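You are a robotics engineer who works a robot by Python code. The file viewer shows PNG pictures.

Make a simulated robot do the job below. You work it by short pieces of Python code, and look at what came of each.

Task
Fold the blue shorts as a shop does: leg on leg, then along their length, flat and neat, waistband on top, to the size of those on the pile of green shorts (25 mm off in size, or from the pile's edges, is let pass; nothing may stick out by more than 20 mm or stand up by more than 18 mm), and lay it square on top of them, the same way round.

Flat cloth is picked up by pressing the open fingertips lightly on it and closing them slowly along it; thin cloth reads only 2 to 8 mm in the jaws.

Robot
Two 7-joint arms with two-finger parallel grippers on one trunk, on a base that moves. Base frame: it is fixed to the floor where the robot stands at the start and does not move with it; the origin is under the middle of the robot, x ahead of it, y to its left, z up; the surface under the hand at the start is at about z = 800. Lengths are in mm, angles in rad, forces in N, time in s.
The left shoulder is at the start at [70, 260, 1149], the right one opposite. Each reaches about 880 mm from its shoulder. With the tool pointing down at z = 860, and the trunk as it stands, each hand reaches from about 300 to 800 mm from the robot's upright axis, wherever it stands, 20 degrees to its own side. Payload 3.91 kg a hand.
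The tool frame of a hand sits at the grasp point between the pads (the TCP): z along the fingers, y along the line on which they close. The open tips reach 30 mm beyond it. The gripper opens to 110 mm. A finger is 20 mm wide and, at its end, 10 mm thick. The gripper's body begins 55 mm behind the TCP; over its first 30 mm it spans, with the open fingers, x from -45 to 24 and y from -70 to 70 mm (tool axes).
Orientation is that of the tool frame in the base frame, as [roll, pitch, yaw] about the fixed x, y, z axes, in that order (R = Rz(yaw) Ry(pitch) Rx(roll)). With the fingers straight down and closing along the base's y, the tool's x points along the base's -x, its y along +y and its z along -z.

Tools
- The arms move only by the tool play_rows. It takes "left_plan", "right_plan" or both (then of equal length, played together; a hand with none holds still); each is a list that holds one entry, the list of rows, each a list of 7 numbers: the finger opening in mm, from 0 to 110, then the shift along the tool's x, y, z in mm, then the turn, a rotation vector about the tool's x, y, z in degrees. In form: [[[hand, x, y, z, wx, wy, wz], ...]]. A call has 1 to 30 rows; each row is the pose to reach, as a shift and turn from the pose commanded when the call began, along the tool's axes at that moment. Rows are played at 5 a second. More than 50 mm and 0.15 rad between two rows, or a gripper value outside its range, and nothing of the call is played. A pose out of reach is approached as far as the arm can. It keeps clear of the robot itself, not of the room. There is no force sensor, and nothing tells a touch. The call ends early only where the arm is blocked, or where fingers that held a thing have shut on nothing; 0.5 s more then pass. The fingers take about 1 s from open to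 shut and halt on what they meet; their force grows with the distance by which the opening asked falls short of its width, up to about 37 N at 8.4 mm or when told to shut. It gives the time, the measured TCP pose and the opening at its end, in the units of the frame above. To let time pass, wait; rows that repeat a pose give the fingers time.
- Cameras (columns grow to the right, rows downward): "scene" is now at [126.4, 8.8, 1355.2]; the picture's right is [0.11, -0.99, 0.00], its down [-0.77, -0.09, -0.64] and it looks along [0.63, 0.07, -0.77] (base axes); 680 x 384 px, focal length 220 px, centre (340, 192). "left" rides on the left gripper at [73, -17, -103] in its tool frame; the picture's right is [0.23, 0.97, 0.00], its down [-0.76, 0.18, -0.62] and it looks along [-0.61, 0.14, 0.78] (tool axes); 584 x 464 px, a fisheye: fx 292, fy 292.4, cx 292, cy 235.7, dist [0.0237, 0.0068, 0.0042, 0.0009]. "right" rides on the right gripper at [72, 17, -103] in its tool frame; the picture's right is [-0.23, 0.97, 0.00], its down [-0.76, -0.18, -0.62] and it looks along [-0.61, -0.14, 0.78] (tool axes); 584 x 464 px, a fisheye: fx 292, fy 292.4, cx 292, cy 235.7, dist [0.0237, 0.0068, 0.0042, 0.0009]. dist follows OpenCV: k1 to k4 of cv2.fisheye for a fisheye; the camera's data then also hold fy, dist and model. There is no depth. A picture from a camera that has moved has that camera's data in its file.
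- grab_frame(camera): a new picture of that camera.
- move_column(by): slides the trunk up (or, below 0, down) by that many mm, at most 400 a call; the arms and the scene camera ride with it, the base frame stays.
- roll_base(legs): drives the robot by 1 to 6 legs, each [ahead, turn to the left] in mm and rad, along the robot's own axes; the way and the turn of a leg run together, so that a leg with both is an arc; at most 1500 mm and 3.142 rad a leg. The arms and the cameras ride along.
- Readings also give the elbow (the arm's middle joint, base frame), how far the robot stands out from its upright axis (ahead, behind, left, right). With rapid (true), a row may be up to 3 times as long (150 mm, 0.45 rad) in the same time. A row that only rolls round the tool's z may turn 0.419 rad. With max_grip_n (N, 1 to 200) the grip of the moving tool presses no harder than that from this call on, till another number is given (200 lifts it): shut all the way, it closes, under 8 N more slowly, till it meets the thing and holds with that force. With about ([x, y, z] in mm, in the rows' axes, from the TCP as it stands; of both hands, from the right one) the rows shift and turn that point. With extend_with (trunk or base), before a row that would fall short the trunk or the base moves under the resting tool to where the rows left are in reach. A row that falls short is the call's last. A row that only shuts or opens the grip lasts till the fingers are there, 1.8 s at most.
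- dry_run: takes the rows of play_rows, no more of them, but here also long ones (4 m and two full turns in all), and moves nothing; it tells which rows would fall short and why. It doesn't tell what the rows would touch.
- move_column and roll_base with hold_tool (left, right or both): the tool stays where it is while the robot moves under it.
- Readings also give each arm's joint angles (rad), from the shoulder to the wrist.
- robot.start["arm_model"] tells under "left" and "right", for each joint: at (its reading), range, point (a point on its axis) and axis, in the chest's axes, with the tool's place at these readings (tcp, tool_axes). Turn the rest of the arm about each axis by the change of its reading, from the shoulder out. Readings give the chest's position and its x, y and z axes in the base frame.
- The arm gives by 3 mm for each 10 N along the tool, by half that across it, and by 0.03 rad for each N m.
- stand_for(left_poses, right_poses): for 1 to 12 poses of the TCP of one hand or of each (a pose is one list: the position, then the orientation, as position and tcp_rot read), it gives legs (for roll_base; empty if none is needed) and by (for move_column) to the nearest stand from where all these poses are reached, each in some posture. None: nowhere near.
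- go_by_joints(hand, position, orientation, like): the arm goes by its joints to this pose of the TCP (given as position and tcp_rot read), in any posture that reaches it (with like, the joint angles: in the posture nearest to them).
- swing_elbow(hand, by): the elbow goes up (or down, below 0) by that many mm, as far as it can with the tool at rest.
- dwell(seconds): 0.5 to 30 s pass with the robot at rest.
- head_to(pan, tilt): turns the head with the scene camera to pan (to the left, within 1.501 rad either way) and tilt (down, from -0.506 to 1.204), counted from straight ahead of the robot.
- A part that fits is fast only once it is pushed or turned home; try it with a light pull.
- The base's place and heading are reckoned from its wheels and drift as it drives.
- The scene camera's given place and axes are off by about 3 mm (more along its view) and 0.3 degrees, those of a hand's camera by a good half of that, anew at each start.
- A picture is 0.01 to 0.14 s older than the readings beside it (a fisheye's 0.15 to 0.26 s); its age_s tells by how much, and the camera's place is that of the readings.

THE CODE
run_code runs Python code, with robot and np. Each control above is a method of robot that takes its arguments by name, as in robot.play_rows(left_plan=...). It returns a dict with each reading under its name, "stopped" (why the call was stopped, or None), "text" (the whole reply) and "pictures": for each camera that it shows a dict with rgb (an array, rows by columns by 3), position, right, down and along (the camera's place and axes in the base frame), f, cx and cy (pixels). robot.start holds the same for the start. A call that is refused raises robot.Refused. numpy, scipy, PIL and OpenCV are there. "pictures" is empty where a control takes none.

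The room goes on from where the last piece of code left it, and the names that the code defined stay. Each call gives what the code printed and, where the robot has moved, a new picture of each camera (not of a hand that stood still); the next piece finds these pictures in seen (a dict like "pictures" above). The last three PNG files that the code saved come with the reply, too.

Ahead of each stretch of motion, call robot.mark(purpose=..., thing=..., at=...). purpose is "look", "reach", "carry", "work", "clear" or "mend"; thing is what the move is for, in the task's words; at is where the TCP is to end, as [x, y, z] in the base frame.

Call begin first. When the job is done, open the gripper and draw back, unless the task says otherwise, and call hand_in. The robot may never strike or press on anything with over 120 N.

Request:
begin()

```text
The code runs in /workdir/runs/start0.
clock: 0.0
left_position: [572.3, 202.5, 1068.2]
left_tcp_rot: [3.14, 0.0, -3.142]
left_finger_gap: 110.1
left_joint angles: [2.206, 0.318, -2.119, 1.499, -1.299, 0.618, 2.67]
left_elbow: [376.0, 353.0, 1355.0]
right_position: [553.5, -202.8, 1064.7]
right_tcp_rot: [3.138, 0.002, -3.14]
right_finger_gap: 110.1
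right_joint angles: [2.211, 0.363, -2.079, 1.604, -1.295, 0.585, 2.738]
right_elbow: [371.0, -369.0, 1354.0]
trunk travel left (down, up): [-659.0, 281.0]
robot x, y, heading: [0.5, 1.8, -0.003]
stands out: [620.0, 280.0, 430.0, 450.0]
chest position: [0.3, 0.0, 1149.3]
chest axes: [[1.0, 0.0, -0.0002], [0.0, 1.0, 0.0], [0.0002, 0.0, 1.0]]
head pan, tilt: [0.115, 0.88]
at 0 s; pictures: scene, right, left
```

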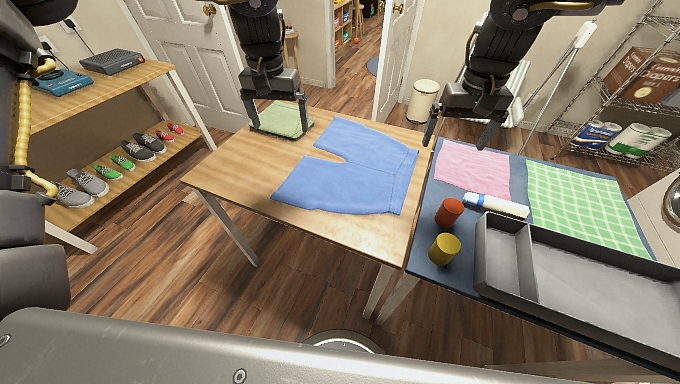

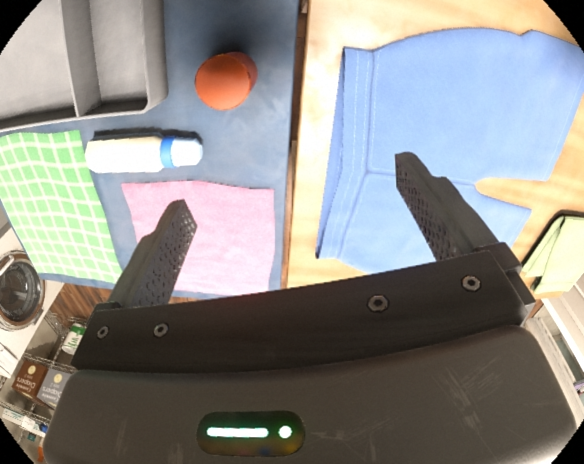

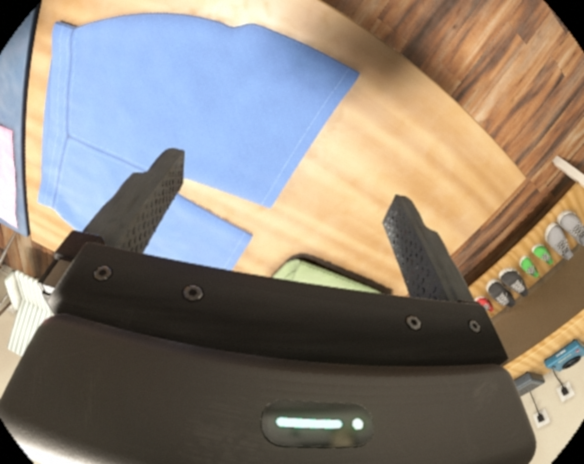

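```python
import numpy as np, cv2
from PIL import Image
s=robot.start
print(s.keys())
for k,v in s['pictures'].items():
    print(k,{a:(b if a!='rgb' else b.shape) for a,b in v.items()})
print(s['arm_model'])
print(s['text'])
im=s['pictures']['scene']['rgb']
Image.fromarray(im[70:290,160:460]).resize((1500,1100),Image.LANCZOS).save('a.png')
```

```text
dict_keys(['stopped', 'text', 'clock', 'left_position', 'left_tcp_rot', 'left_finger_gap', 'left_joint angles', 'left_elbow', 'right_position', 'right_tcp_rot', 'right_finger_gap', 'right_joint angles', 'right_elbow', 'trunk travel left (down, up)', 'robot x, y, heading', 'stands out', 'chest position', 'chest axes', 'head pan, tilt', 'pictures', 'arm_model'])
scene {'position': array([ 126.4,    8.8, 1355.2]), 'right': array([ 0.1144, -0.9934,  0.    ]), 'down': array([-0.7659, -0.0882, -0.6369]), 'along': array([ 0.6327,  0.0729, -0.771 ]), 'f': 219.8, 'cx': 340.0, 'cy': 192.0, 'age_s': 0.051, 'rgb': (384, 680, 3)}
right {'position': array([ 480.4, -186.3, 1167.8]), 'right': array([0.2243, 0.9745, 0.003 ]), 'down': array([ 0.7622, -0.1774,  0.6226]), 'along': array([ 0.6072, -0.1373, -0.7826]), 'f': 292.0, 'cx': 292.0, 'cy': 235.7, 'fy': 292.4, 'dist': array([0.0237, 0.0068, 0.0042, 0.0009]), 'model': 'fisheye', 'age_s': 0.2, 'rgb': (464, 584, 3)}
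left {'position': array([ 499.9,  185.7, 1171.3]), 'right': array([-2.277e-01,  9.737e-01,  9.000e-04]), 'down': array([0.762 , 0.1777, 0.6228]), 'along': array([ 0.6062,  0.1425, -0.7824]), 'f': 292.0, 'cx': 292.0, 'cy': 235.7, 'fy': 292.4, 'dist': array([0.0237, 0.0068, 0.0042, 0.0009]), 'model': 'fisheye', 'age_s': 0.224, 'rgb': (464, 584, 3)}
{'left': {'at': [2.2061, 0.31695, -2.11831, 1.49976, -1.29818, 0.61872, 2.67], 'range': [[-1.15192, 2.96706], [-0.40143, 2.56563], [-2.56563, 2.56563], [0.03491, 2.51327], [-1.46608, 1.46608], [-2.00713, 2.00713], [-3.00197, 3.00197]], 'point': [[69.8, 187.8, 0.1], [69.8, 260.2, 0.1], [156.6, 295.5, 64.1], [375.4, 352.9, 205.4], [531.6, 181.7, 172.3], [571.7, 202.2, 109.2], [571.7, 202.3, 54.2]], 'axis': [[0.0, -1.0, 0.0], [-0.5936, 0.0, 0.8048], [-0.7647, -0.3117, -0.564], [0.3763, 0.4946, -0.7834], [-0.7256, -0.3685, -0.5811], [-0.4536, 0.8912, 0.0011], [-0.0008, -0.0017, 1.0]], 'slides': [False, False, False, False, False, False, False], 'tcp': [571.8, 202.5, -80.8], 'tool_axes': [[-1.0, 0.0008, -0.0008], [0.0008, 1.0, 0.0017], [0.0008, 0.0017, -1.0]]}, 'right': {'at': [2.21081, 0.36285, -2.07886, 1.60361, -1.29503, 0.58451, 2.73877], 'range': [[-1.15192, 2.96706], [-0.40143, 2.56563], [-2.56563, 2.56563], [0.03491, 2.51327], [-1.46608, 1.46608], [-2.00713, 2.00713], [-3.00197, 3.00197]], 'point': [[69.8, -187.8, 0.1], [69.8, -260.1, 0.1], [154.9, -300.4, 63.5], [370.2, -369.1, 205.1], [513.4, -187.1, 170.4], [552.8, -203.6, 105.7], [552.9, -203.3, 50.7]], 'axis': [[0.0, -1.0, 0.0], [0.5974, 0.0, -0.802], [0.7498, -0.3549, 0.5585], [-0.3835, 0.4548, 0.8038], [0.767, -0.328, 0.5515], [0.3906, 0.9206, 0.0042], [0.0013, 0.004, -1.0]], 'slides': [False, False, False, False, False, False, False], 'tcp': [553.1, -202.8, -84.3], 'tool_axes':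 [[-1.0, -0.0016, -0.0013], [-0.0016, 1.0, 0.004], [0.0013, 0.004, -1.0]]}}
clock: 0.0
left_position: [572.3, 202.5, 1068.2]
left_tcp_rot: [3.14, 0.0, -3.142]
left_finger_gap: 110.1
left_joint angles: [2.206, 0.318, -2.119, 1.499, -1.299, 0.618, 2.67]
left_elbow: [376.0, 353.0, 1355.0]
right_position: [553.5, -202.8, 1064.7]
right_tcp_rot: [3.138, 0.002, -3.14]
right_finger_gap: 110.1
right_joint angles: [2.211, 0.363, -2.079, 1.604, -1.295, 0.585, 2.738]
right_elbow: [371.0, -369.0, 1354.0]
trunk travel left (down, up): [-659.0, 281.0]
robot x, y, heading: [0.5, 1.8, -0.003]
stands out: [620.0, 280.0, 430.0, 450.0]
chest position: [0.3, 0.0, 1149.3]
chest axes: [[1.0, 0.0, -0.0002], [0.0, 1.0, 0.0], [0.0002, 0.0, 1.0]]
head pan, tilt: [0.115, 0.88]
at 0 s; pictures: a.png
```

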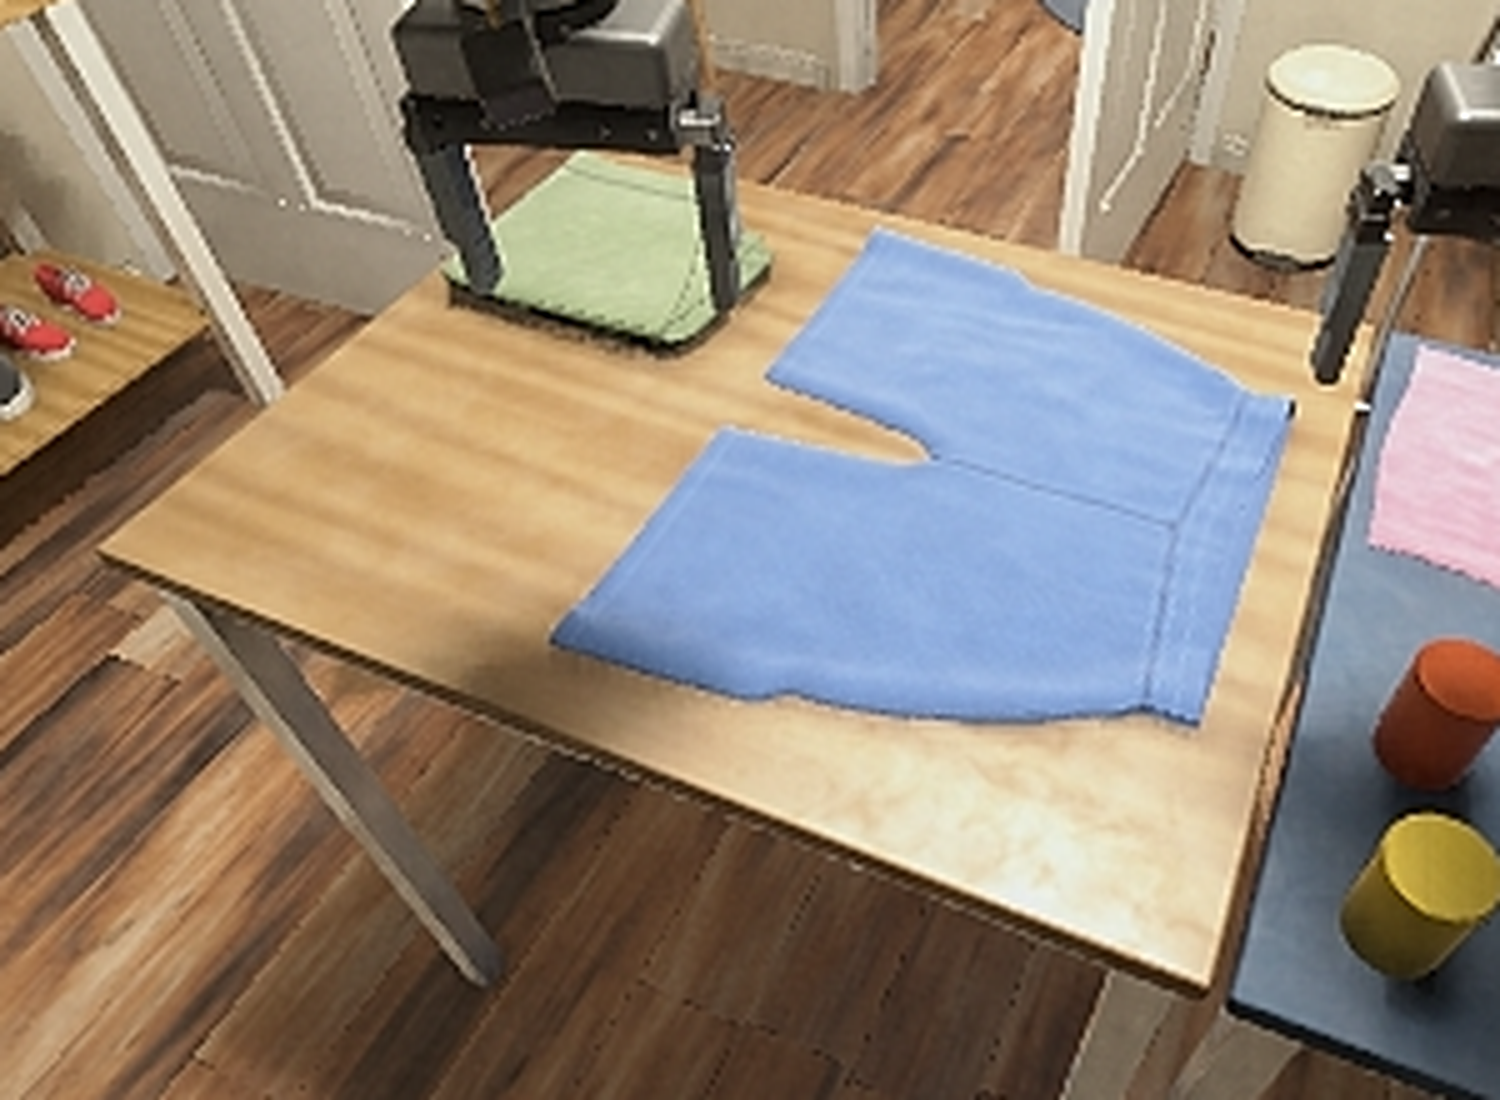

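```python
from scipy.spatial.transform import Rotation as Rot
def proj(c,P):
    P=np.asarray(P,float); d=P-c['position']
    x=d@c['right'];y=d@c['down'];z=d@c['along']
    if c.get('model')=='fisheye':
        r=np.hypot(x,y)+1e-9; th=np.arctan2(r,z);k=c['dist']
        td=th*(1+k[0]*th**2+k[1]*th**4+k[2]*th**6+k[3]*th**8)
        return np.stack([c['cx']+c['f']*td*x/r,c['cy']+c['fy']*td*y/r],-1)
    z=np.where(z<1,1e-3,z)
    return np.stack([c['cx']+c['f']*x/z,c['cy']+c['f']*y/z],-1)
def ray(c,u,v):
    if c.get('model')=='fisheye':
        a=(u-c['cx'])/c['f'];b=(v-c['cy'])/c['fy'];td=np.hypot(a,b)+1e-9;th=td;k=c['dist']
        for _ in range(20): th=td/(1+k[0]*th**2+k[1]*th**4+k[2]*th**6+k[3]*th**8)
        d=np.sin(th)*(a/td*c['right']+b/td*c['down'])+np.cos(th)*c['along']
    else:
        d=(u-c['cx'])/c['f']*c['right']+(v-c['cy'])/c['f']*c['down']+c['along']
    return d/np.linalg.norm(d)
def onz(c,u,v,z):
    d=ray(c,u,v);return c['position']+d*(z-c['position'][2])/d[2]
def tri(obs):
    A=np.zeros((3,3));b=np.zeros(3)
    for c,u,v in obs:
        d=ray(c,u,v);M=np.eye(3)-np.outer(d,d);A+=M;b+=M@c['position']
    P=np.linalg.solve(A,b)
    return P,[np.round(proj(c,P)-[u,v],1) for c,u,v in obs]
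def ortho(c,z,xr=(250,1000),yr=(-250,700),s=1.4,grid=50):
    xs=np.arange(xr[1],xr[0],-1/s);ys=np.arange(yr[1],yr[0],-1/s)
    X,Y=np.meshgrid(xs,ys,indexing='ij')
    uv=proj(c,np.stack([X,Y,np.full_like(X,z)],-1)).astype(np.float32)
    o=cv2.remap(np.ascontiguousarray(c['rgb']),uv[...,0],uv[...,1],cv2.INTER_CUBIC)
    if grid:
        g=o.copy()
        for x in range(int(np.ceil(xr[0]/grid)*grid),xr[1],grid):
            r=int(round((xr[1]-x)*s));cv2.line(g,(0,r),(o.shape[1],r),(0,0,0),1);cv2.putText(o,str(x),(2,r-2),0,.45,(255,0,0),1);cv2.putText(g,str(x),(2,r-2),0,.45,(255,0,0),1)
        for y in range(int(np.ceil(yr[0]/grid)*grid),yr[1],grid):
            r=int(round((yr[1]-y)*s));cv2.line(g,(r,0),(r,o.shape[0]),(0,0,0),1);cv2.putText(o,str(y),(r+2,12),0,.45,(255,0,0),1);cv2.putText(g,str(y),(r+2,12),0,.45,(255,0,0),1)
        o=cv2.addWeighted(o,.75,g,.25,0)
    return o
def sv(n,a): Image.fromarray(a).save(n)
P0=robot.start['pictures']
for k in P0: sv(k+'_o.png',ortho(P0[k],800))
```

```text
at 0 s; pictures: scene_o.png, right_o.png, left_o.png
```

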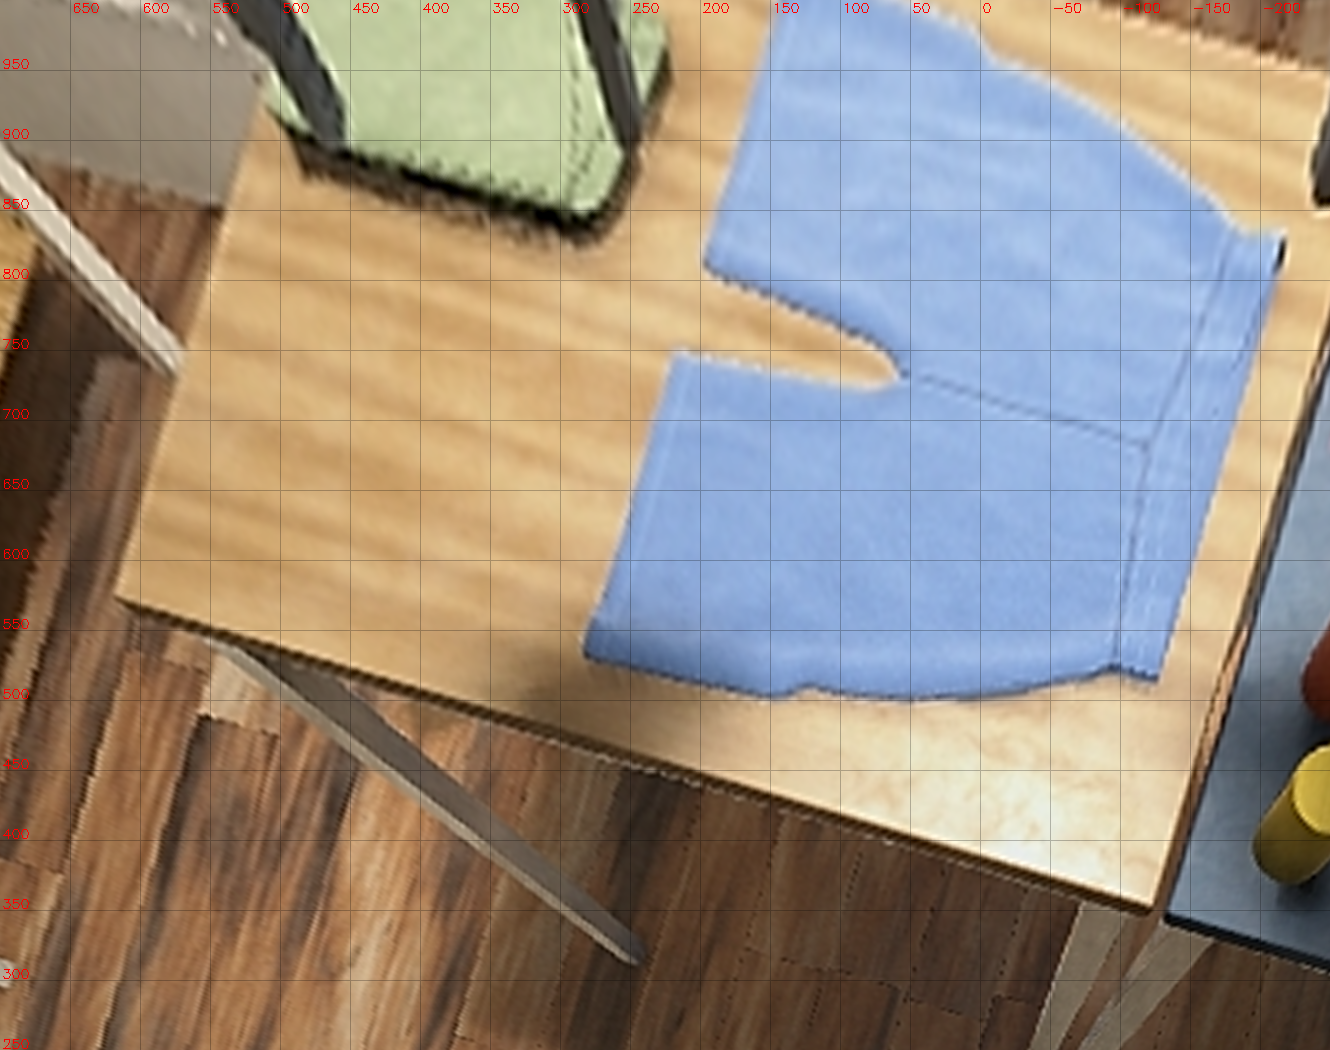

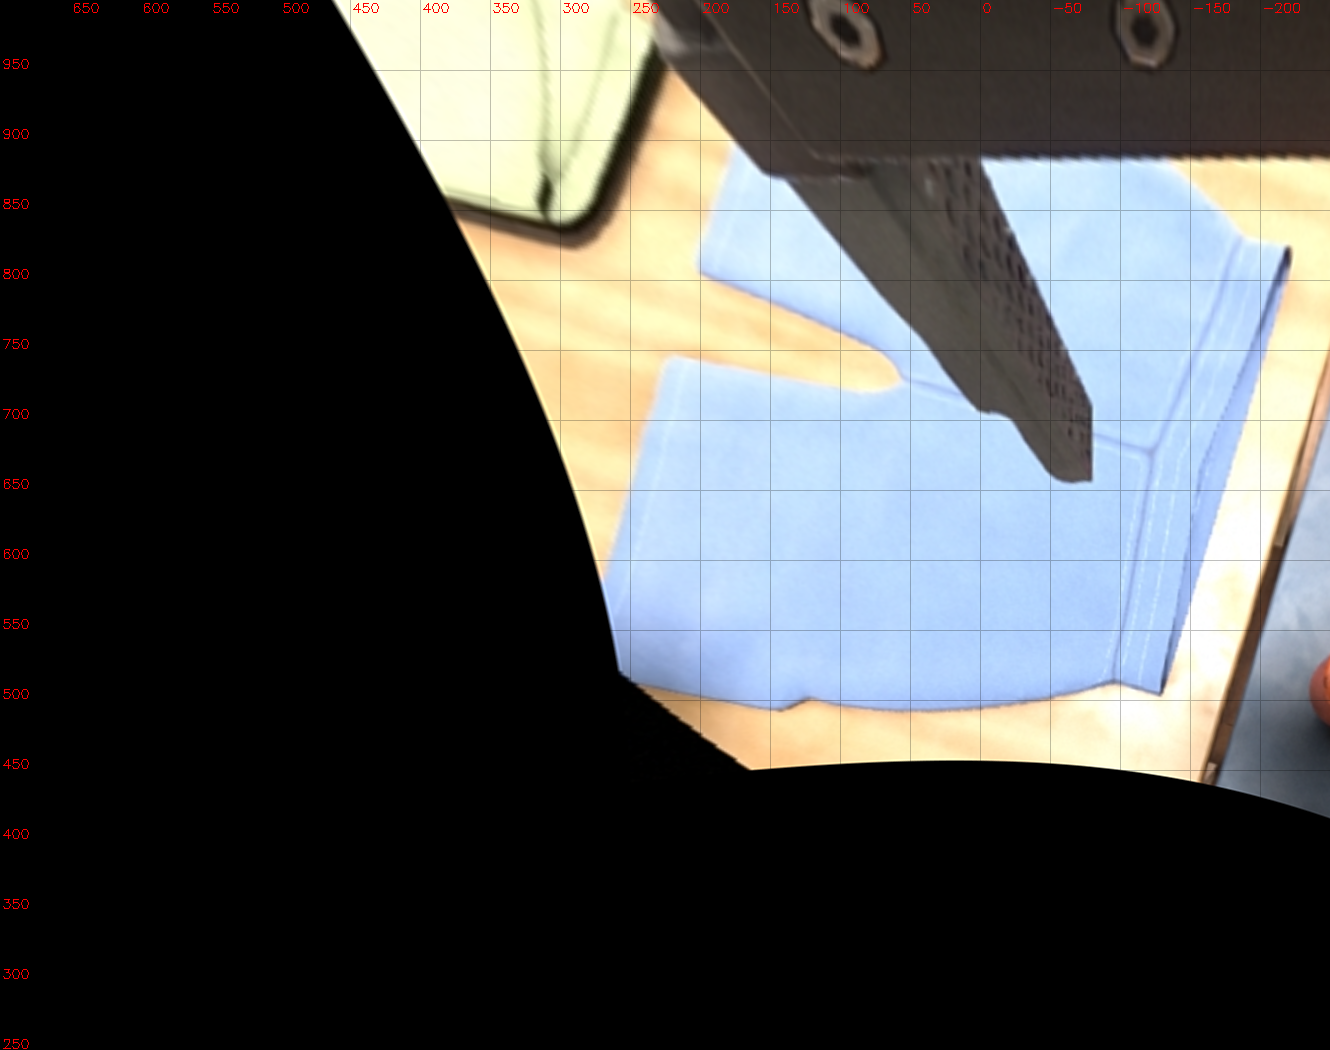

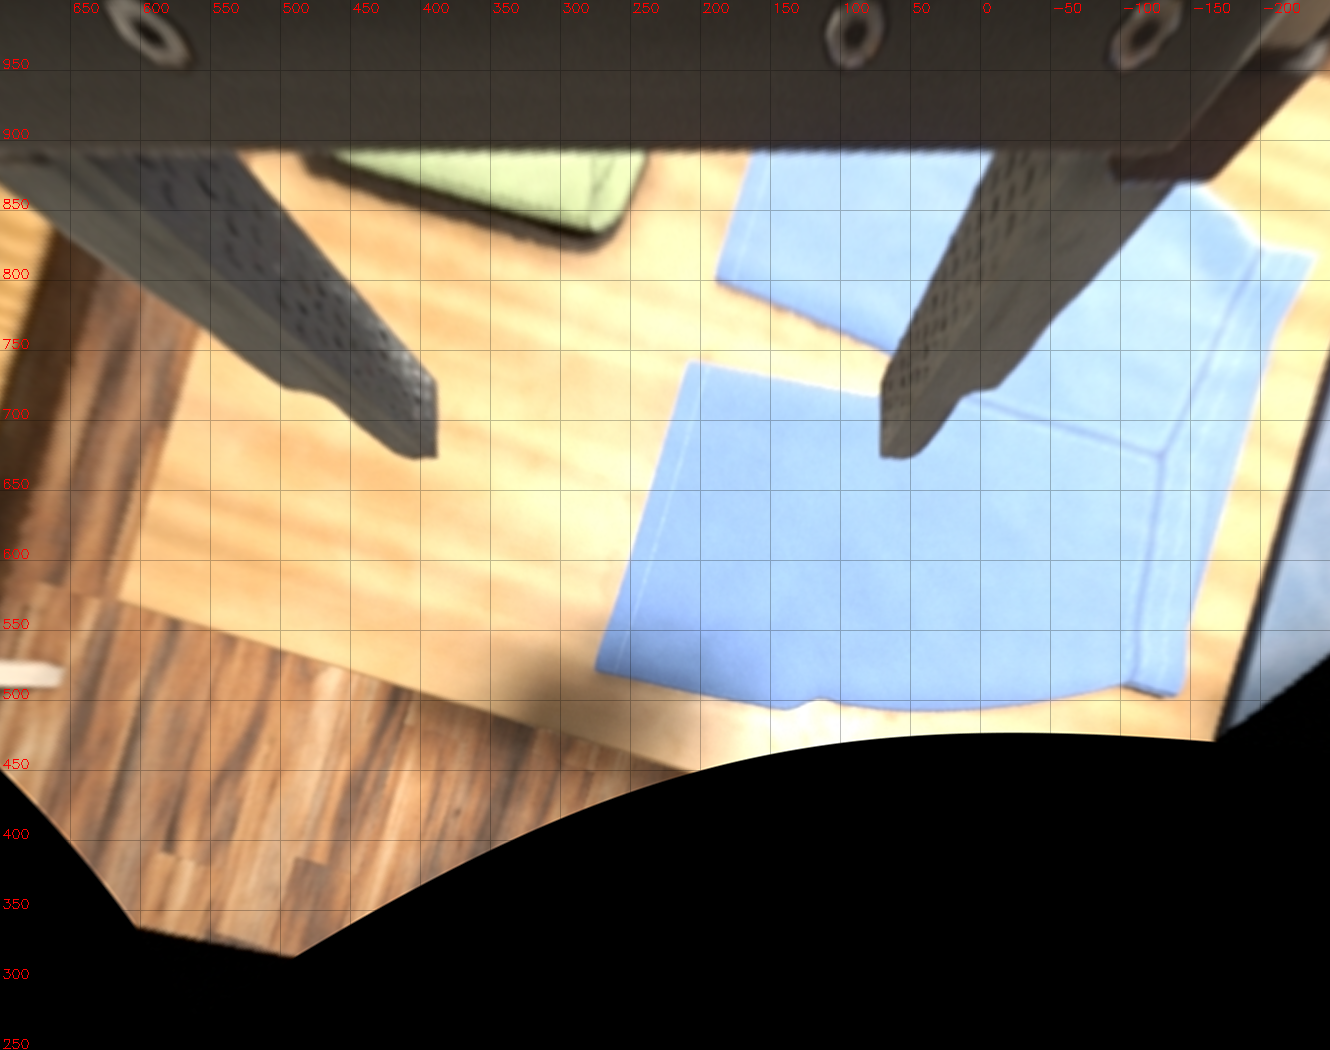

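```python
TH=np.deg2rad(-16.6)
EU=np.array([np.cos(TH),np.sin(TH),0]);EV=np.array([-np.sin(TH),np.cos(TH),0]);EZ=np.array([0,0,1.])
def T2B(p): p=np.asarray(p,float);return p[...,0:1]*EU+p[...,1:2]*EV+p[...,2:3]*EZ
def B2T(p): p=np.asarray(p,float);return np.stack([p@EU,p@EV,p@EZ],-1)
def orthoT(c,z,xr=(330,1030),yr=(-50,800),s=1.5,grid=50):
    c2=dict(c)
    for k in ('position','right','down','along'): c2[k]=B2T(c[k])
    return ortho(c2,z,xr,yr,s,grid)
sv('a.png',orthoT(P0['scene'],805))
sv('b.png',orthoT(P0['scene'],830,(650,1030),(420,800),2.5))
im=P0['right']['rgb']
Image.fromarray(im[190:320,484:584]).resize((800,1040),Image.BICUBIC).save('c.png')
def pose(p,yaw=0): 
    return list(T2B(p))+[np.pi,0,np.pi+TH+yaw]
for L,R in [([pose([440,420,830]),pose([935,420,830])],[pose([530,50,830]),pose([850,50,830])]),([pose([950,700,870])],[pose([950,530,870])])]:
    try:
        r=robot.stand_for(left_poses=[list(map(float,p)) for p in L],right_poses=[list(map(float,p)) for p in R]);print(r)
    except Exception as e: print(e)
```

```text
{'stopped': None, 'text': 'legs: [[0.0, 0.464], [503.1, 0.0], [0.0, -0.988]]\nby: 200.0', 'legs': [[0.0, 0.464], [503.1, 0.0], [0.0, -0.988]], 'by': 200.0, 'pictures': {}}
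{'stopped': None, 'text': 'legs: [[0.0, 0.464], [503.1, 0.0], [0.0, -0.464]]\nby: -100.0', 'legs': [[0.0, 0.464], [503.1, 0.0], [0.0, -0.464]], 'by': -100.0, 'pictures': {}}
at 0 s; pictures: scene, a.png, b.png, c.png
```

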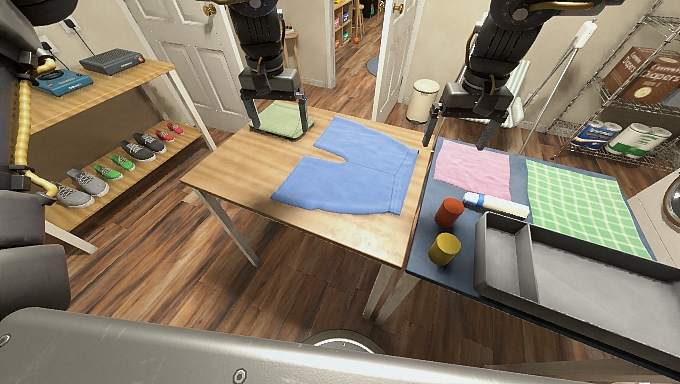

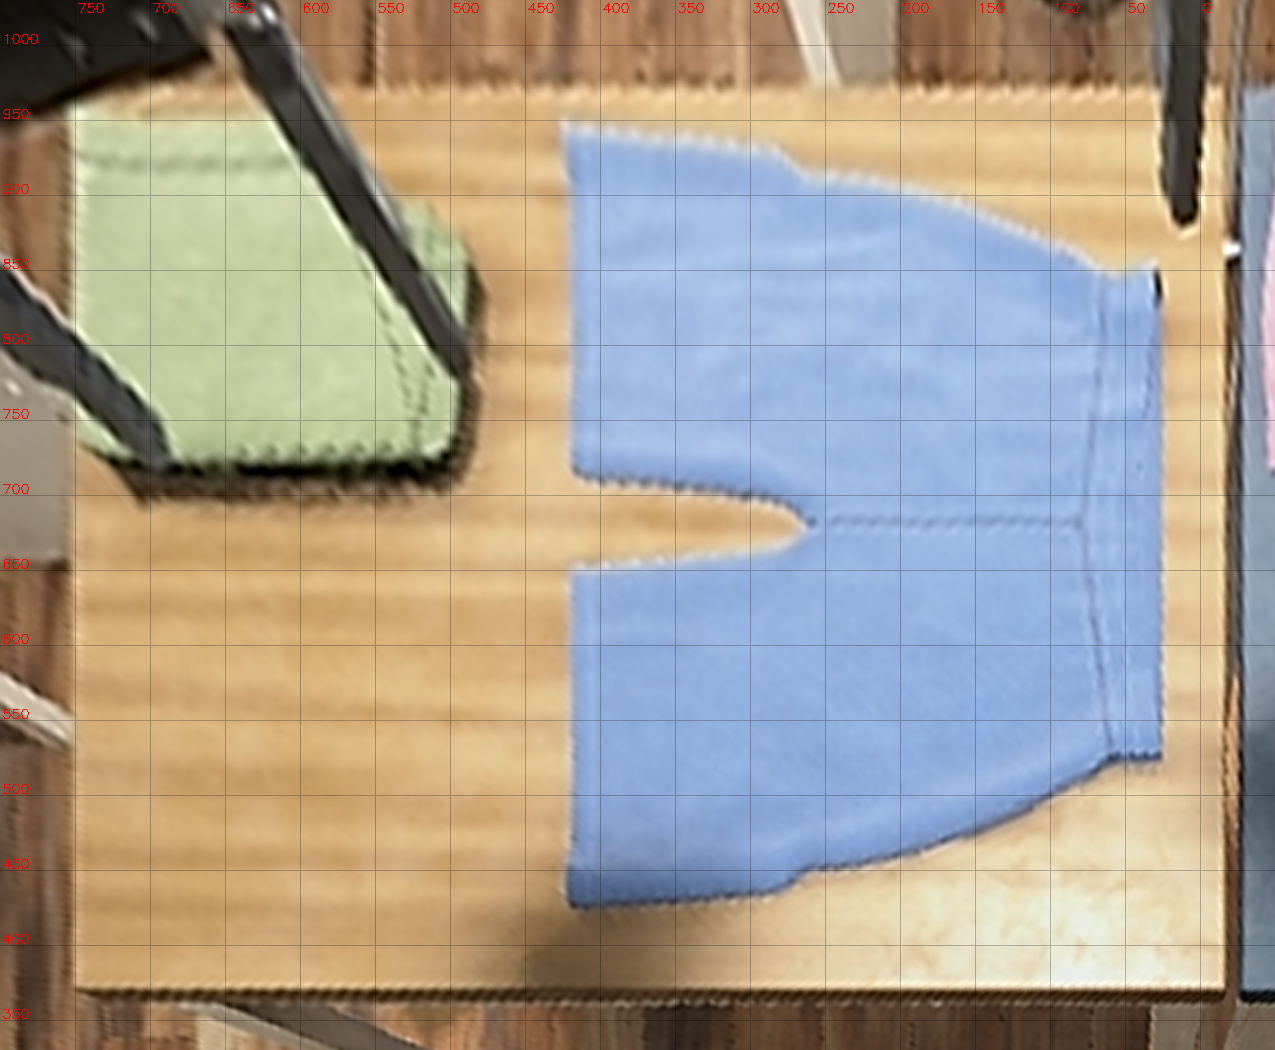

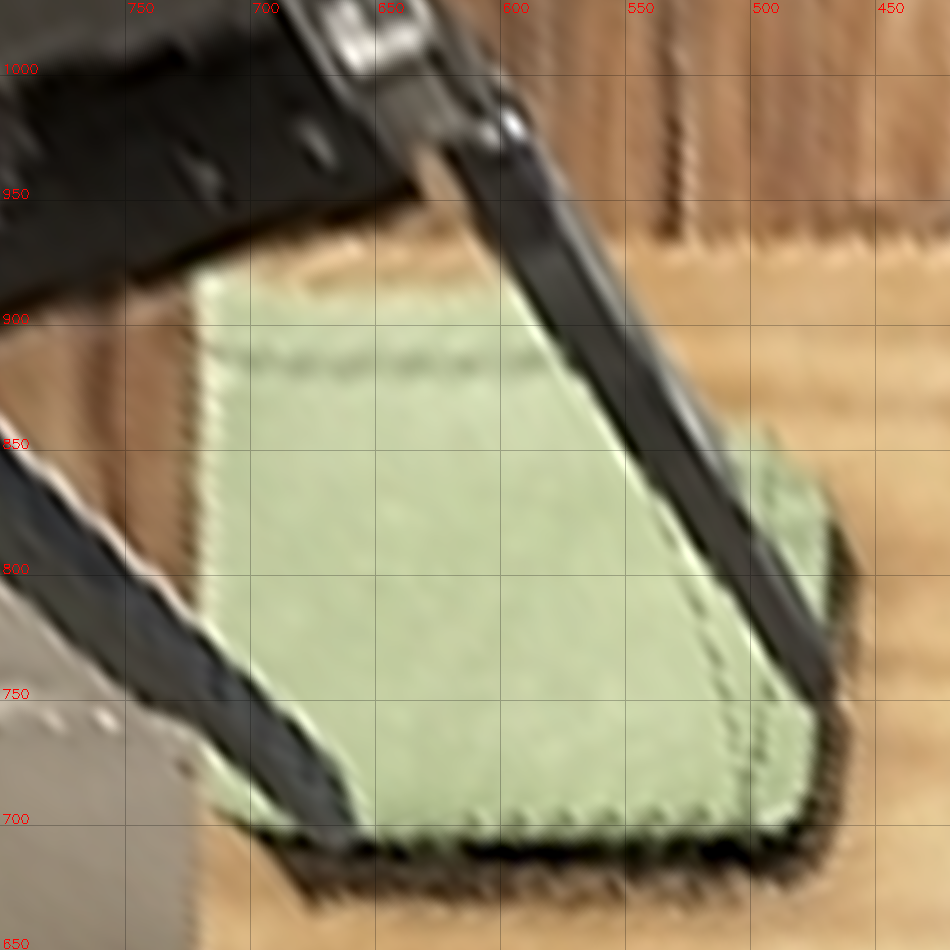

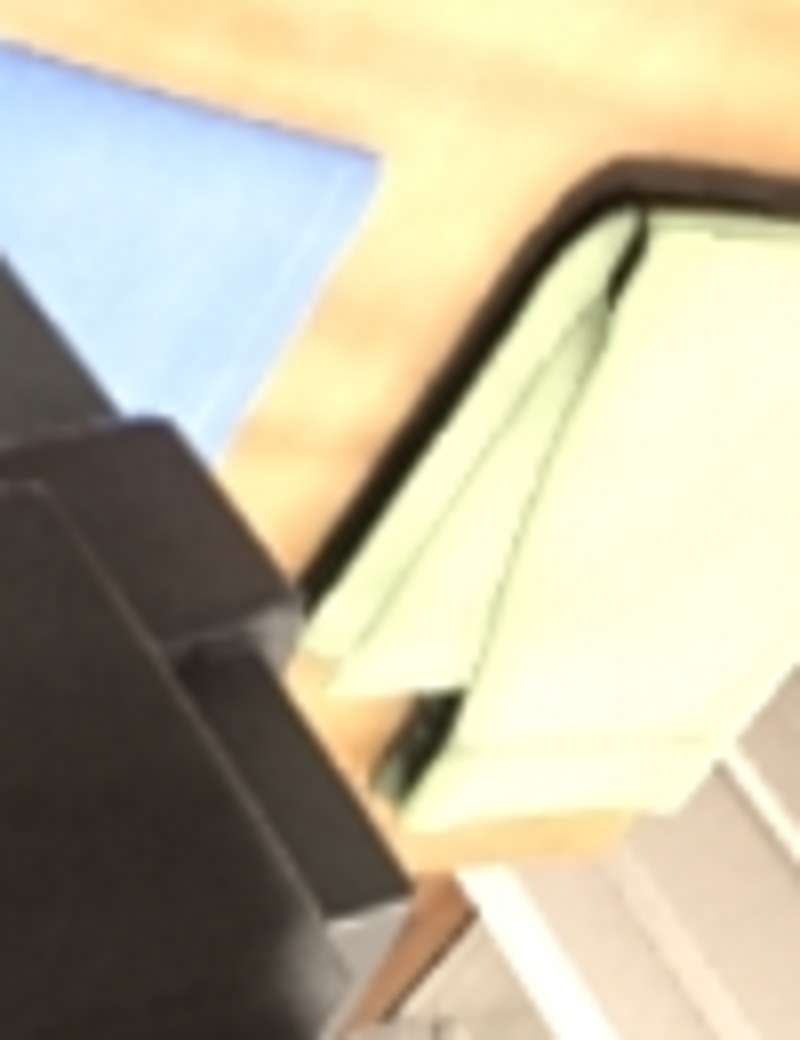

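```python
from scipy.optimize import least_squares
AM=robot.start['arm_model']
def fk(h,q):
    m=AM[h];R=np.eye(3);t=np.zeros(3);pts=[]
    for i in range(7):
        p=np.array(m['point'][i]);a=np.array(m['axis'][i]);a=a/np.linalg.norm(a)
        pts.append(R@p+t)
        Ri=Rot.from_rotvec(a*(q[i]-m['at'][i])).as_matrix()
        t=R@(p-Ri@p)+t;R=R@Ri
    return R@np.array(m['tcp'])+t,R@np.array(m['tool_axes']).T,np.array(pts)
def ik(h,p,R,q0=None,w=0.5):
    m=AM[h];rg=np.array(m['range']);q0=np.array(m['at'] if q0 is None else q0)
    q0=np.clip(q0,rg[:,0]+.031,rg[:,1]-.031)
    def f(q):
        a,b,_=fk(h,q);return np.r_[a-p,200*Rot.from_matrix(b@R.T).as_rotvec(),w*(q-q0)]
    r=least_squares(f,q0,bounds=(rg[:,0]+.03,rg[:,1]-.03),max_nfev=80)
    return r.x,np.linalg.norm(r.fun[:6])
RD=np.diag([-1.,1,-1])
def Rz(d):return Rot.from_euler('z',d,degrees=True).as_matrix()
def Ry(d):return Rot.from_euler('y',d,degrees=True).as_matrix()
def Rx(d):return Rot.from_euler('x',d,degrees=True).as_matrix()
# table-frame orientation: yaw, then fingers leaned towards +u by tu, towards +v by tv
def ori(yaw,tu=0,tv=0): return Rx(tv)@Ry(-tu)@Rz(yaw)@RD
def chk(h,p,R,base,q0=None,zc=1149):
    Rb=Rz(base[2]);pc=Rb.T@(np.array(p,float)-[base[0],base[1],zc])
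    q,e=ik(h,pc,Rb.T@R,q0)
    if e>3:
        for q7 in (-1.5,0,1.5):
            qq=np.array(AM[h]['at']);qq[6]=q7
            q2,e2=ik(h,pc,Rb.T@R,qq)
            if e2<e-.5:q,e=q2,e2
    print(h,np.round(p),base,'err %.1f'%e,np.round(q,2));return q
for base in [(170,300,-10),(170,300,0),(190,300,-5),(190,340,-10)]:
    chk('left',[918,400,830],ori(-90),base);chk('right',[825,45,830],ori(90),base)
print()
for base in [(-50,300,-10),(0,300,-10),(50,300,-10)]:
    chk('left',[435,400,835],ori(-90,50),base);chk('right',[525,45,835],ori(90,50),base)
    chk('left',[668,222,830],ori(-180),base);chk('right',[472,222,830],ori(0),base)
print()
for base in [(170,450,10),(170,400,15),(170,480,0),(170,320,20)]:
    chk('left',[940,695,1030],ori(-90,40),base);chk('right',[940,495,1030],ori(90,40),base)
    chk('left',[700,695,870],ori(-90,60),base);chk('right',[700,495,870],ori(90,60),base)
```

```text
left [918 400 830] (170, 300, -10) err 6.7 [ 1.57 -0.03 -2.54  0.41 -1.01  0.84  0.89]
right [825  45 830] (170, 300, -10) err 0.0 [ 1.67 -0.11 -2.54  0.7  -0.89  0.77  0.87]
left [918 400 830] (170, 300, 0) err 35.1 [ 1.56 -0.21 -2.54  0.38 -0.89  0.8   0.96]
right [825  45 830] (170, 300, 0) err 0.0 [ 1.8   0.2  -2.54  1.14 -0.77  0.56  1.05]
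left [918 400 830] (190, 300, -5) err 8.9 [ 1.57 -0.13 -2.54  0.42 -1.    0.84  0.91]
right [825  45 830] (190, 300, -5) err 0.0 [ 1.8   0.1  -2.54  1.12 -0.75  0.58  1.07]
left [918 400 830] (190, 340, -10) err 1.2 [ 1.58 -0.1  -2.54  0.43 -1.03  0.85  0.95]
right [825  45 830] (190, 340, -10) err 0.0 [ 1.74  0.02 -2.54  0.93 -0.8   0.67  0.92]

left [435 400 835] (-50, 300, -10) err 0.0 [ 1.01  0.65 -1.75  2.35  0.23 -1.82  0.03]
right [525  45 835] (-50, 300, -10) err 0.0 [ 1.83  0.25 -2.54  1.91 -0.39 -0.87  1.23]
left [668 222 830] (-50, 300, -10) err 27.6 [ 1.57 -0.29 -2.54  0.4  -0.91  0.81 -0.36]
right [472 222 830] (-50, 300, -10) err 0.0 [ 1.74 -0.13 -2.09  1.37 -1.06  0.26  2.92]
left [435 400 835] (0, 300, -10) err 0.0 [ 1.    0.61 -1.8   2.45  0.06 -1.97  0.25]
right [525  45 835] (0, 300, -10) err 0.0 [ 1.82  0.27 -2.52  2.08 -0.47 -1.02  1.31]
left [668 222 830] (0, 300, -10) err 1.1 [ 1.59 -0.33 -2.54  0.45 -1.01  0.84 -0.36]
right [472 222 830] (0, 300, -10) err 0.0 [ 1.58 -0.02 -1.78  1.56 -1.37  0.01  2.97]
left [435 400 835] (50, 300, -10) err 24.8 [ 0.1   0.28 -0.61  2.48 -1.02 -1.98  0.18]
right [525  45 835] (50, 300, -10) err 0.0 [ 1.74  0.33 -2.39  2.23 -0.78 -1.17  1.5 ]
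left [668 222 830] (50, 300, -10) err 0.0 [ 1.8  -0.22 -2.54  1.07 -0.69  0.64  0.08]
right [472 222 830] (50, 300, -10) err 0.0 [ 1.88 -0.13 -2.21  1.84 -0.84  0.13 -2.97]

left [ 940  695 1030] (170, 450, 10) err 0.0 [ 2.02 -0.01 -2.54  1.02 -0.5   0.25  1.16]
right [ 940  495 1030] (170, 450, 10) err 0.0 [ 2.07 -0.15 -2.54  1.08 -0.75  0.19  1.55]
left [700 695 870] (170, 450, 10) err 0.0 [ 1.85  0.23 -2.54  2.14 -0.48 -1.22  1.37]
right [700 495 870] (170, 450, 10) err 0.0 [ 1.05  0.26 -1.61  2.01  0.02 -1.9   0.11]
left [ 940  695 1030] (170, 400, 15) err 0.0 [ 1.95 -0.06 -2.54  0.83 -0.46  0.37  1.06]
right [ 940  495 1030] (170, 400, 15) err 0.0 [ 2.06 -0.15 -2.54  1.05 -0.81  0.2   1.58]
left [700 695 870] (170, 400, 15) err 0.0 [ 1.8   0.39 -2.54  2.07  0.01 -1.09  0.75]
right [700 495 870] (170, 400, 15) err 0.0 [ 1.05  0.22 -1.6   1.95  0.04 -1.95  0.12]
left [ 940  695 1030] (170, 480, 0) err 0.0 [ 2.12  0.19 -2.54  1.29 -0.57  0.09  1.23]
right [ 940  495 1030] (170, 480, 0) err 0.0 [ 1.99 -0.33 -2.54  0.83 -0.71  0.32  1.44]
left [700 695 870] (170, 480, 0) err 0.0 [ 1.3   0.79 -1.91  2.27 -0.02 -1.45  0.25]
right [700 495 870] (170, 480, 0) err 0.0 [ 1.05  0.17 -1.61  1.94 -0.01 -1.77  0.05]
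left [ 940  695 1030] (170, 320, 20) err 0.0 [ 1.78 -0.14 -2.54  0.37 -0.47  0.62  0.85]
right [ 940  495 1030] (170, 320, 20) err 0.0 [ 1.97 -0.23 -2.54  0.81 -0.91  0.28  1.54]
left [700 695 870] (170, 320, 20) err 0.0 [ 1.78  0.5  -2.54  1.94  0.17 -0.85  0.5 ]
right [700 495 870] (170, 320, 20) err 0.0 [ 1.05  0.11 -1.56  1.78  0.06 -1.97  0.11]
at 0 s; pictures: none, as the robot has not moved
```

```python
from scipy.spatial.transform import Slerp
RTB=Rz(np.rad2deg(TH))   # table -> base
CMD={};LAST={'r':robot.start}
def meas(r,h): return RTB.T@np.array(r[h+'_position'],float),RTB.T@Rot.from_euler('xyz',r[h+'_tcp_rot']).as_matrix()
def sync(r,hs=('left','right')):
    for h in hs:
        p,R=meas(r,h);CMD[h]=(p,R,CMD[h][2] if h in CMD else 110.)
sync(robot.start)
def rows_of(h,poses):
    p0,R0,_=CMD[h]
    return [[float(g)]+list(map(float,R0.T@(np.array(p,float)-p0)))+list(map(float,Rot.from_matrix(R0.T@R).as_rotvec(degrees=True))) for p,R,g in poses]
def seg(a,b,n,ease=False):
    sl=Slerp([0,1],Rot.from_matrix([a[1],b[1]]));o=[]
    for i in range(1,n+1):
        t=i/n
        if ease: t=0.5*t+0.5*(t*t*(3-2*t))
        o.append((np.array(a[0],float)*(1-t)+np.array(b[0],float)*t,sl(t).as_matrix(),a[2]*(1-t)+b[2]*t))
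    return o
def report(r):
    print('t',r.get('clock'),'stopped',r['stopped'],'base',r.get('robot x, y, heading'),'chest',r.get('chest position'))
    for h in ('left','right'):
        p,R=meas(r,h)
        print(h,np.round(p,1),'cmd',np.round(CMD[h][0],1),'angerr %.1f'%np.rad2deg(Rot.from_matrix(R@CMD[h][1].T).magnitude()),'gap',r[h+'_finger_gap'],r[h+'_joint angles'],'elbow',np.round(B2T(r[h+'_elbow'])))
def play(L=None,R=None,dry=False,**kw):
    a={}
    if L: a['left_plan']=[rows_of('left',L)]
    if R: a['right_plan']=[rows_of('right',R)]
    if dry:
        r=robot.dry_run(**a);print(r['text']);return r
    r=robot.play_rows(**a,**kw)
    if L: CMD['left']=L[-1]
    if R: CMD['right']=R[-1]
    LAST['r']=r;report(r)
    if r['stopped']: print(r['text'])
    return r
def mark(purpose,thing,p): robot.mark(purpose=purpose,thing=thing,at=[float(round(x)) for x in T2B(p)])
hd=16.6
L=seg(CMD['left'],(B2T([600,205,1050]),ori(hd-80),60),13,True)
R_=seg(CMD['right'],(B2T([585,-200,1050]),ori(hd+100),60),13,True)
def maxstep(h,P):
    Q=[CMD[h]]+list(P)
    return round(max(np.linalg.norm(np.array(a[0])-b[0]) for a,b in zip(Q,Q[1:])),1),round(max(Rot.from_matrix(a[1].T@b[1]).magnitude() for a,b in zip(Q,Q[1:])),3)
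L=seg(CMD['left'],L[-1],15,True);R_=seg(CMD['right'],R_[-1],15,True)
print(maxstep('left',L),maxstep('right',R_))
play(L,R_,dry=True)
mark('reach','blue shorts',L[-1][0])
r=play(L,R_);print(r['text'])
```

```text
(np.float64(2.8), 0.116) (np.float64(2.9), 0.145)
every row is in reach
t 3.8 stopped None base [0.5, 1.8, -0.003] chest [0.4, -0.1, 1149.7]
left [ 516.6  368.  1049.5] cmd [ 516.4  367.9 1050. ] angerr 0.3 gap 59.1 [2.203, 0.243, -2.285, 1.4, -1.15, 0.693, 1.25] elbow [ 273.  424. 1354.]
right [ 617.7  -24.9 1049.6] cmd [ 617.8  -24.5 1050. ] angerr 0.1 gap 59.1 [2.218, 0.271, -2.253, 1.485, -1.145, 0.66, 0.965] elbow [ 459. -216. 1358.]
clock: 3.8
left_position: [600.2, 205.1, 1049.5]
left_tcp_rot: [-3.138, -0.003, 1.742]
left_finger_gap: 59.1
left_joint angles: [2.203, 0.243, -2.285, 1.4, -1.15, 0.693, 1.25]
left_elbow: [383.0, 328.0, 1354.0]
right_position: [584.8, -200.3, 1049.6]
right_tcp_rot: [3.14, 0.0, -1.396]
right_finger_gap: 59.1
right_joint angles: [2.218, 0.271, -2.253, 1.485, -1.145, 0.66, 0.965]
right_elbow: [378.0, -338.0, 1358.0]
left joints allow a turn about the tool's z of: [4.363, -1.745]
right joints allow a turn about the tool's z of: [2.094, -4.014]
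trunk travel left (down, up): [-659.0, 281.0]
robot x, y, heading: [0.5, 1.8, -0.003]
stands out: [660.0, 280.0, 410.0, 420.0]
chest position: [0.4, -0.1, 1149.7]
chest axes: [[1.0, 0.0, -0.0004], [0.0, 1.0, 0.0001], [0.0004, -0.0001, 1.0]]
head pan, tilt: [0.115, 0.88]
at 4 s; pictures: scene, right, left
```

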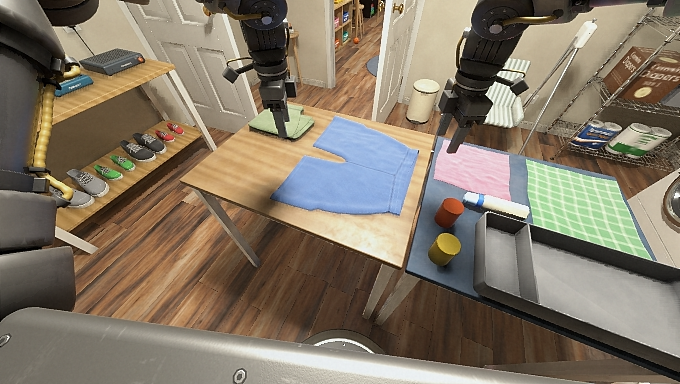

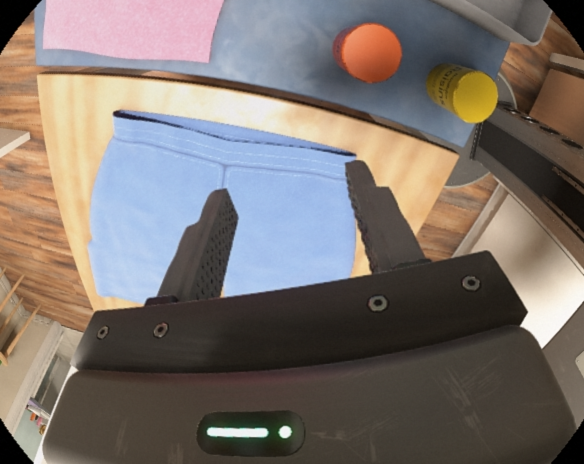

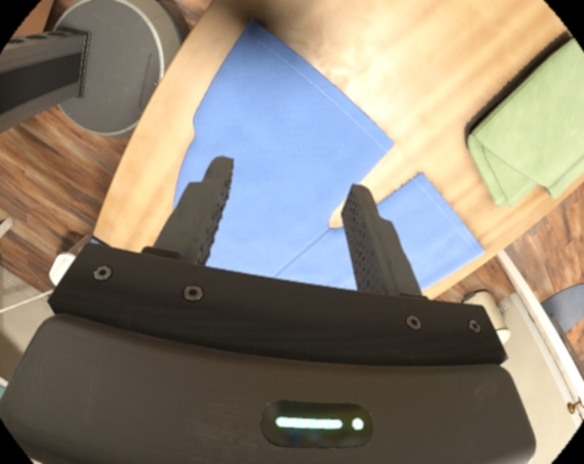

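```python
P1=dict(seen)
def crop(c,x0,y0,x1,y1,k,pts=None,tick=10):
    im=cv2.resize(np.ascontiguousarray(c['rgb'][y0:y1,x0:x1]),None,fx=k,fy=k,interpolation=cv2.INTER_CUBIC)
    for x in range((x0//tick+1)*tick,x1,tick):
        X=int((x-x0+.5)*k);cv2.line(im,(X,0),(X,8),(255,0,0),1)
        if x%(2*tick)==0: cv2.putText(im,str(x),(X-12,20),0,.4,(255,0,0),1)
    for y in range((y0//tick+1)*tick,y1,tick):
        Y=int((y-y0+.5)*k);cv2.line(im,(0,Y),(8,Y),(255,0,0),1)
        if y%(2*tick)==0: cv2.putText(im,str(y),(10,Y+4),0,.4,(255,0,0),1)
    if pts is not None:
        for u,v in proj(c,np.array(pts,float)): cv2.circle(im,(int((u-x0+.5)*k),int((v-y0+.5)*k)),2,(0,255,0),-1)
    return im
circ=[[280*np.cos(a),280*np.sin(a),z] for a in np.linspace(0,2*np.pi,60) for z in (200,)]
ax=[[0,0,z] for z in range(200,1200,100)]
sv('a.png',crop(P1['left'],0,0,220,170,6,circ+ax))
sv('b.png',crop(P1['right'],420,40,584,240,6,circ+ax))
sv('c.png',crop(P1['left'],440,10,584,230,6))
```

```text
at 4 s; pictures: a.png, b.png, c.png
```

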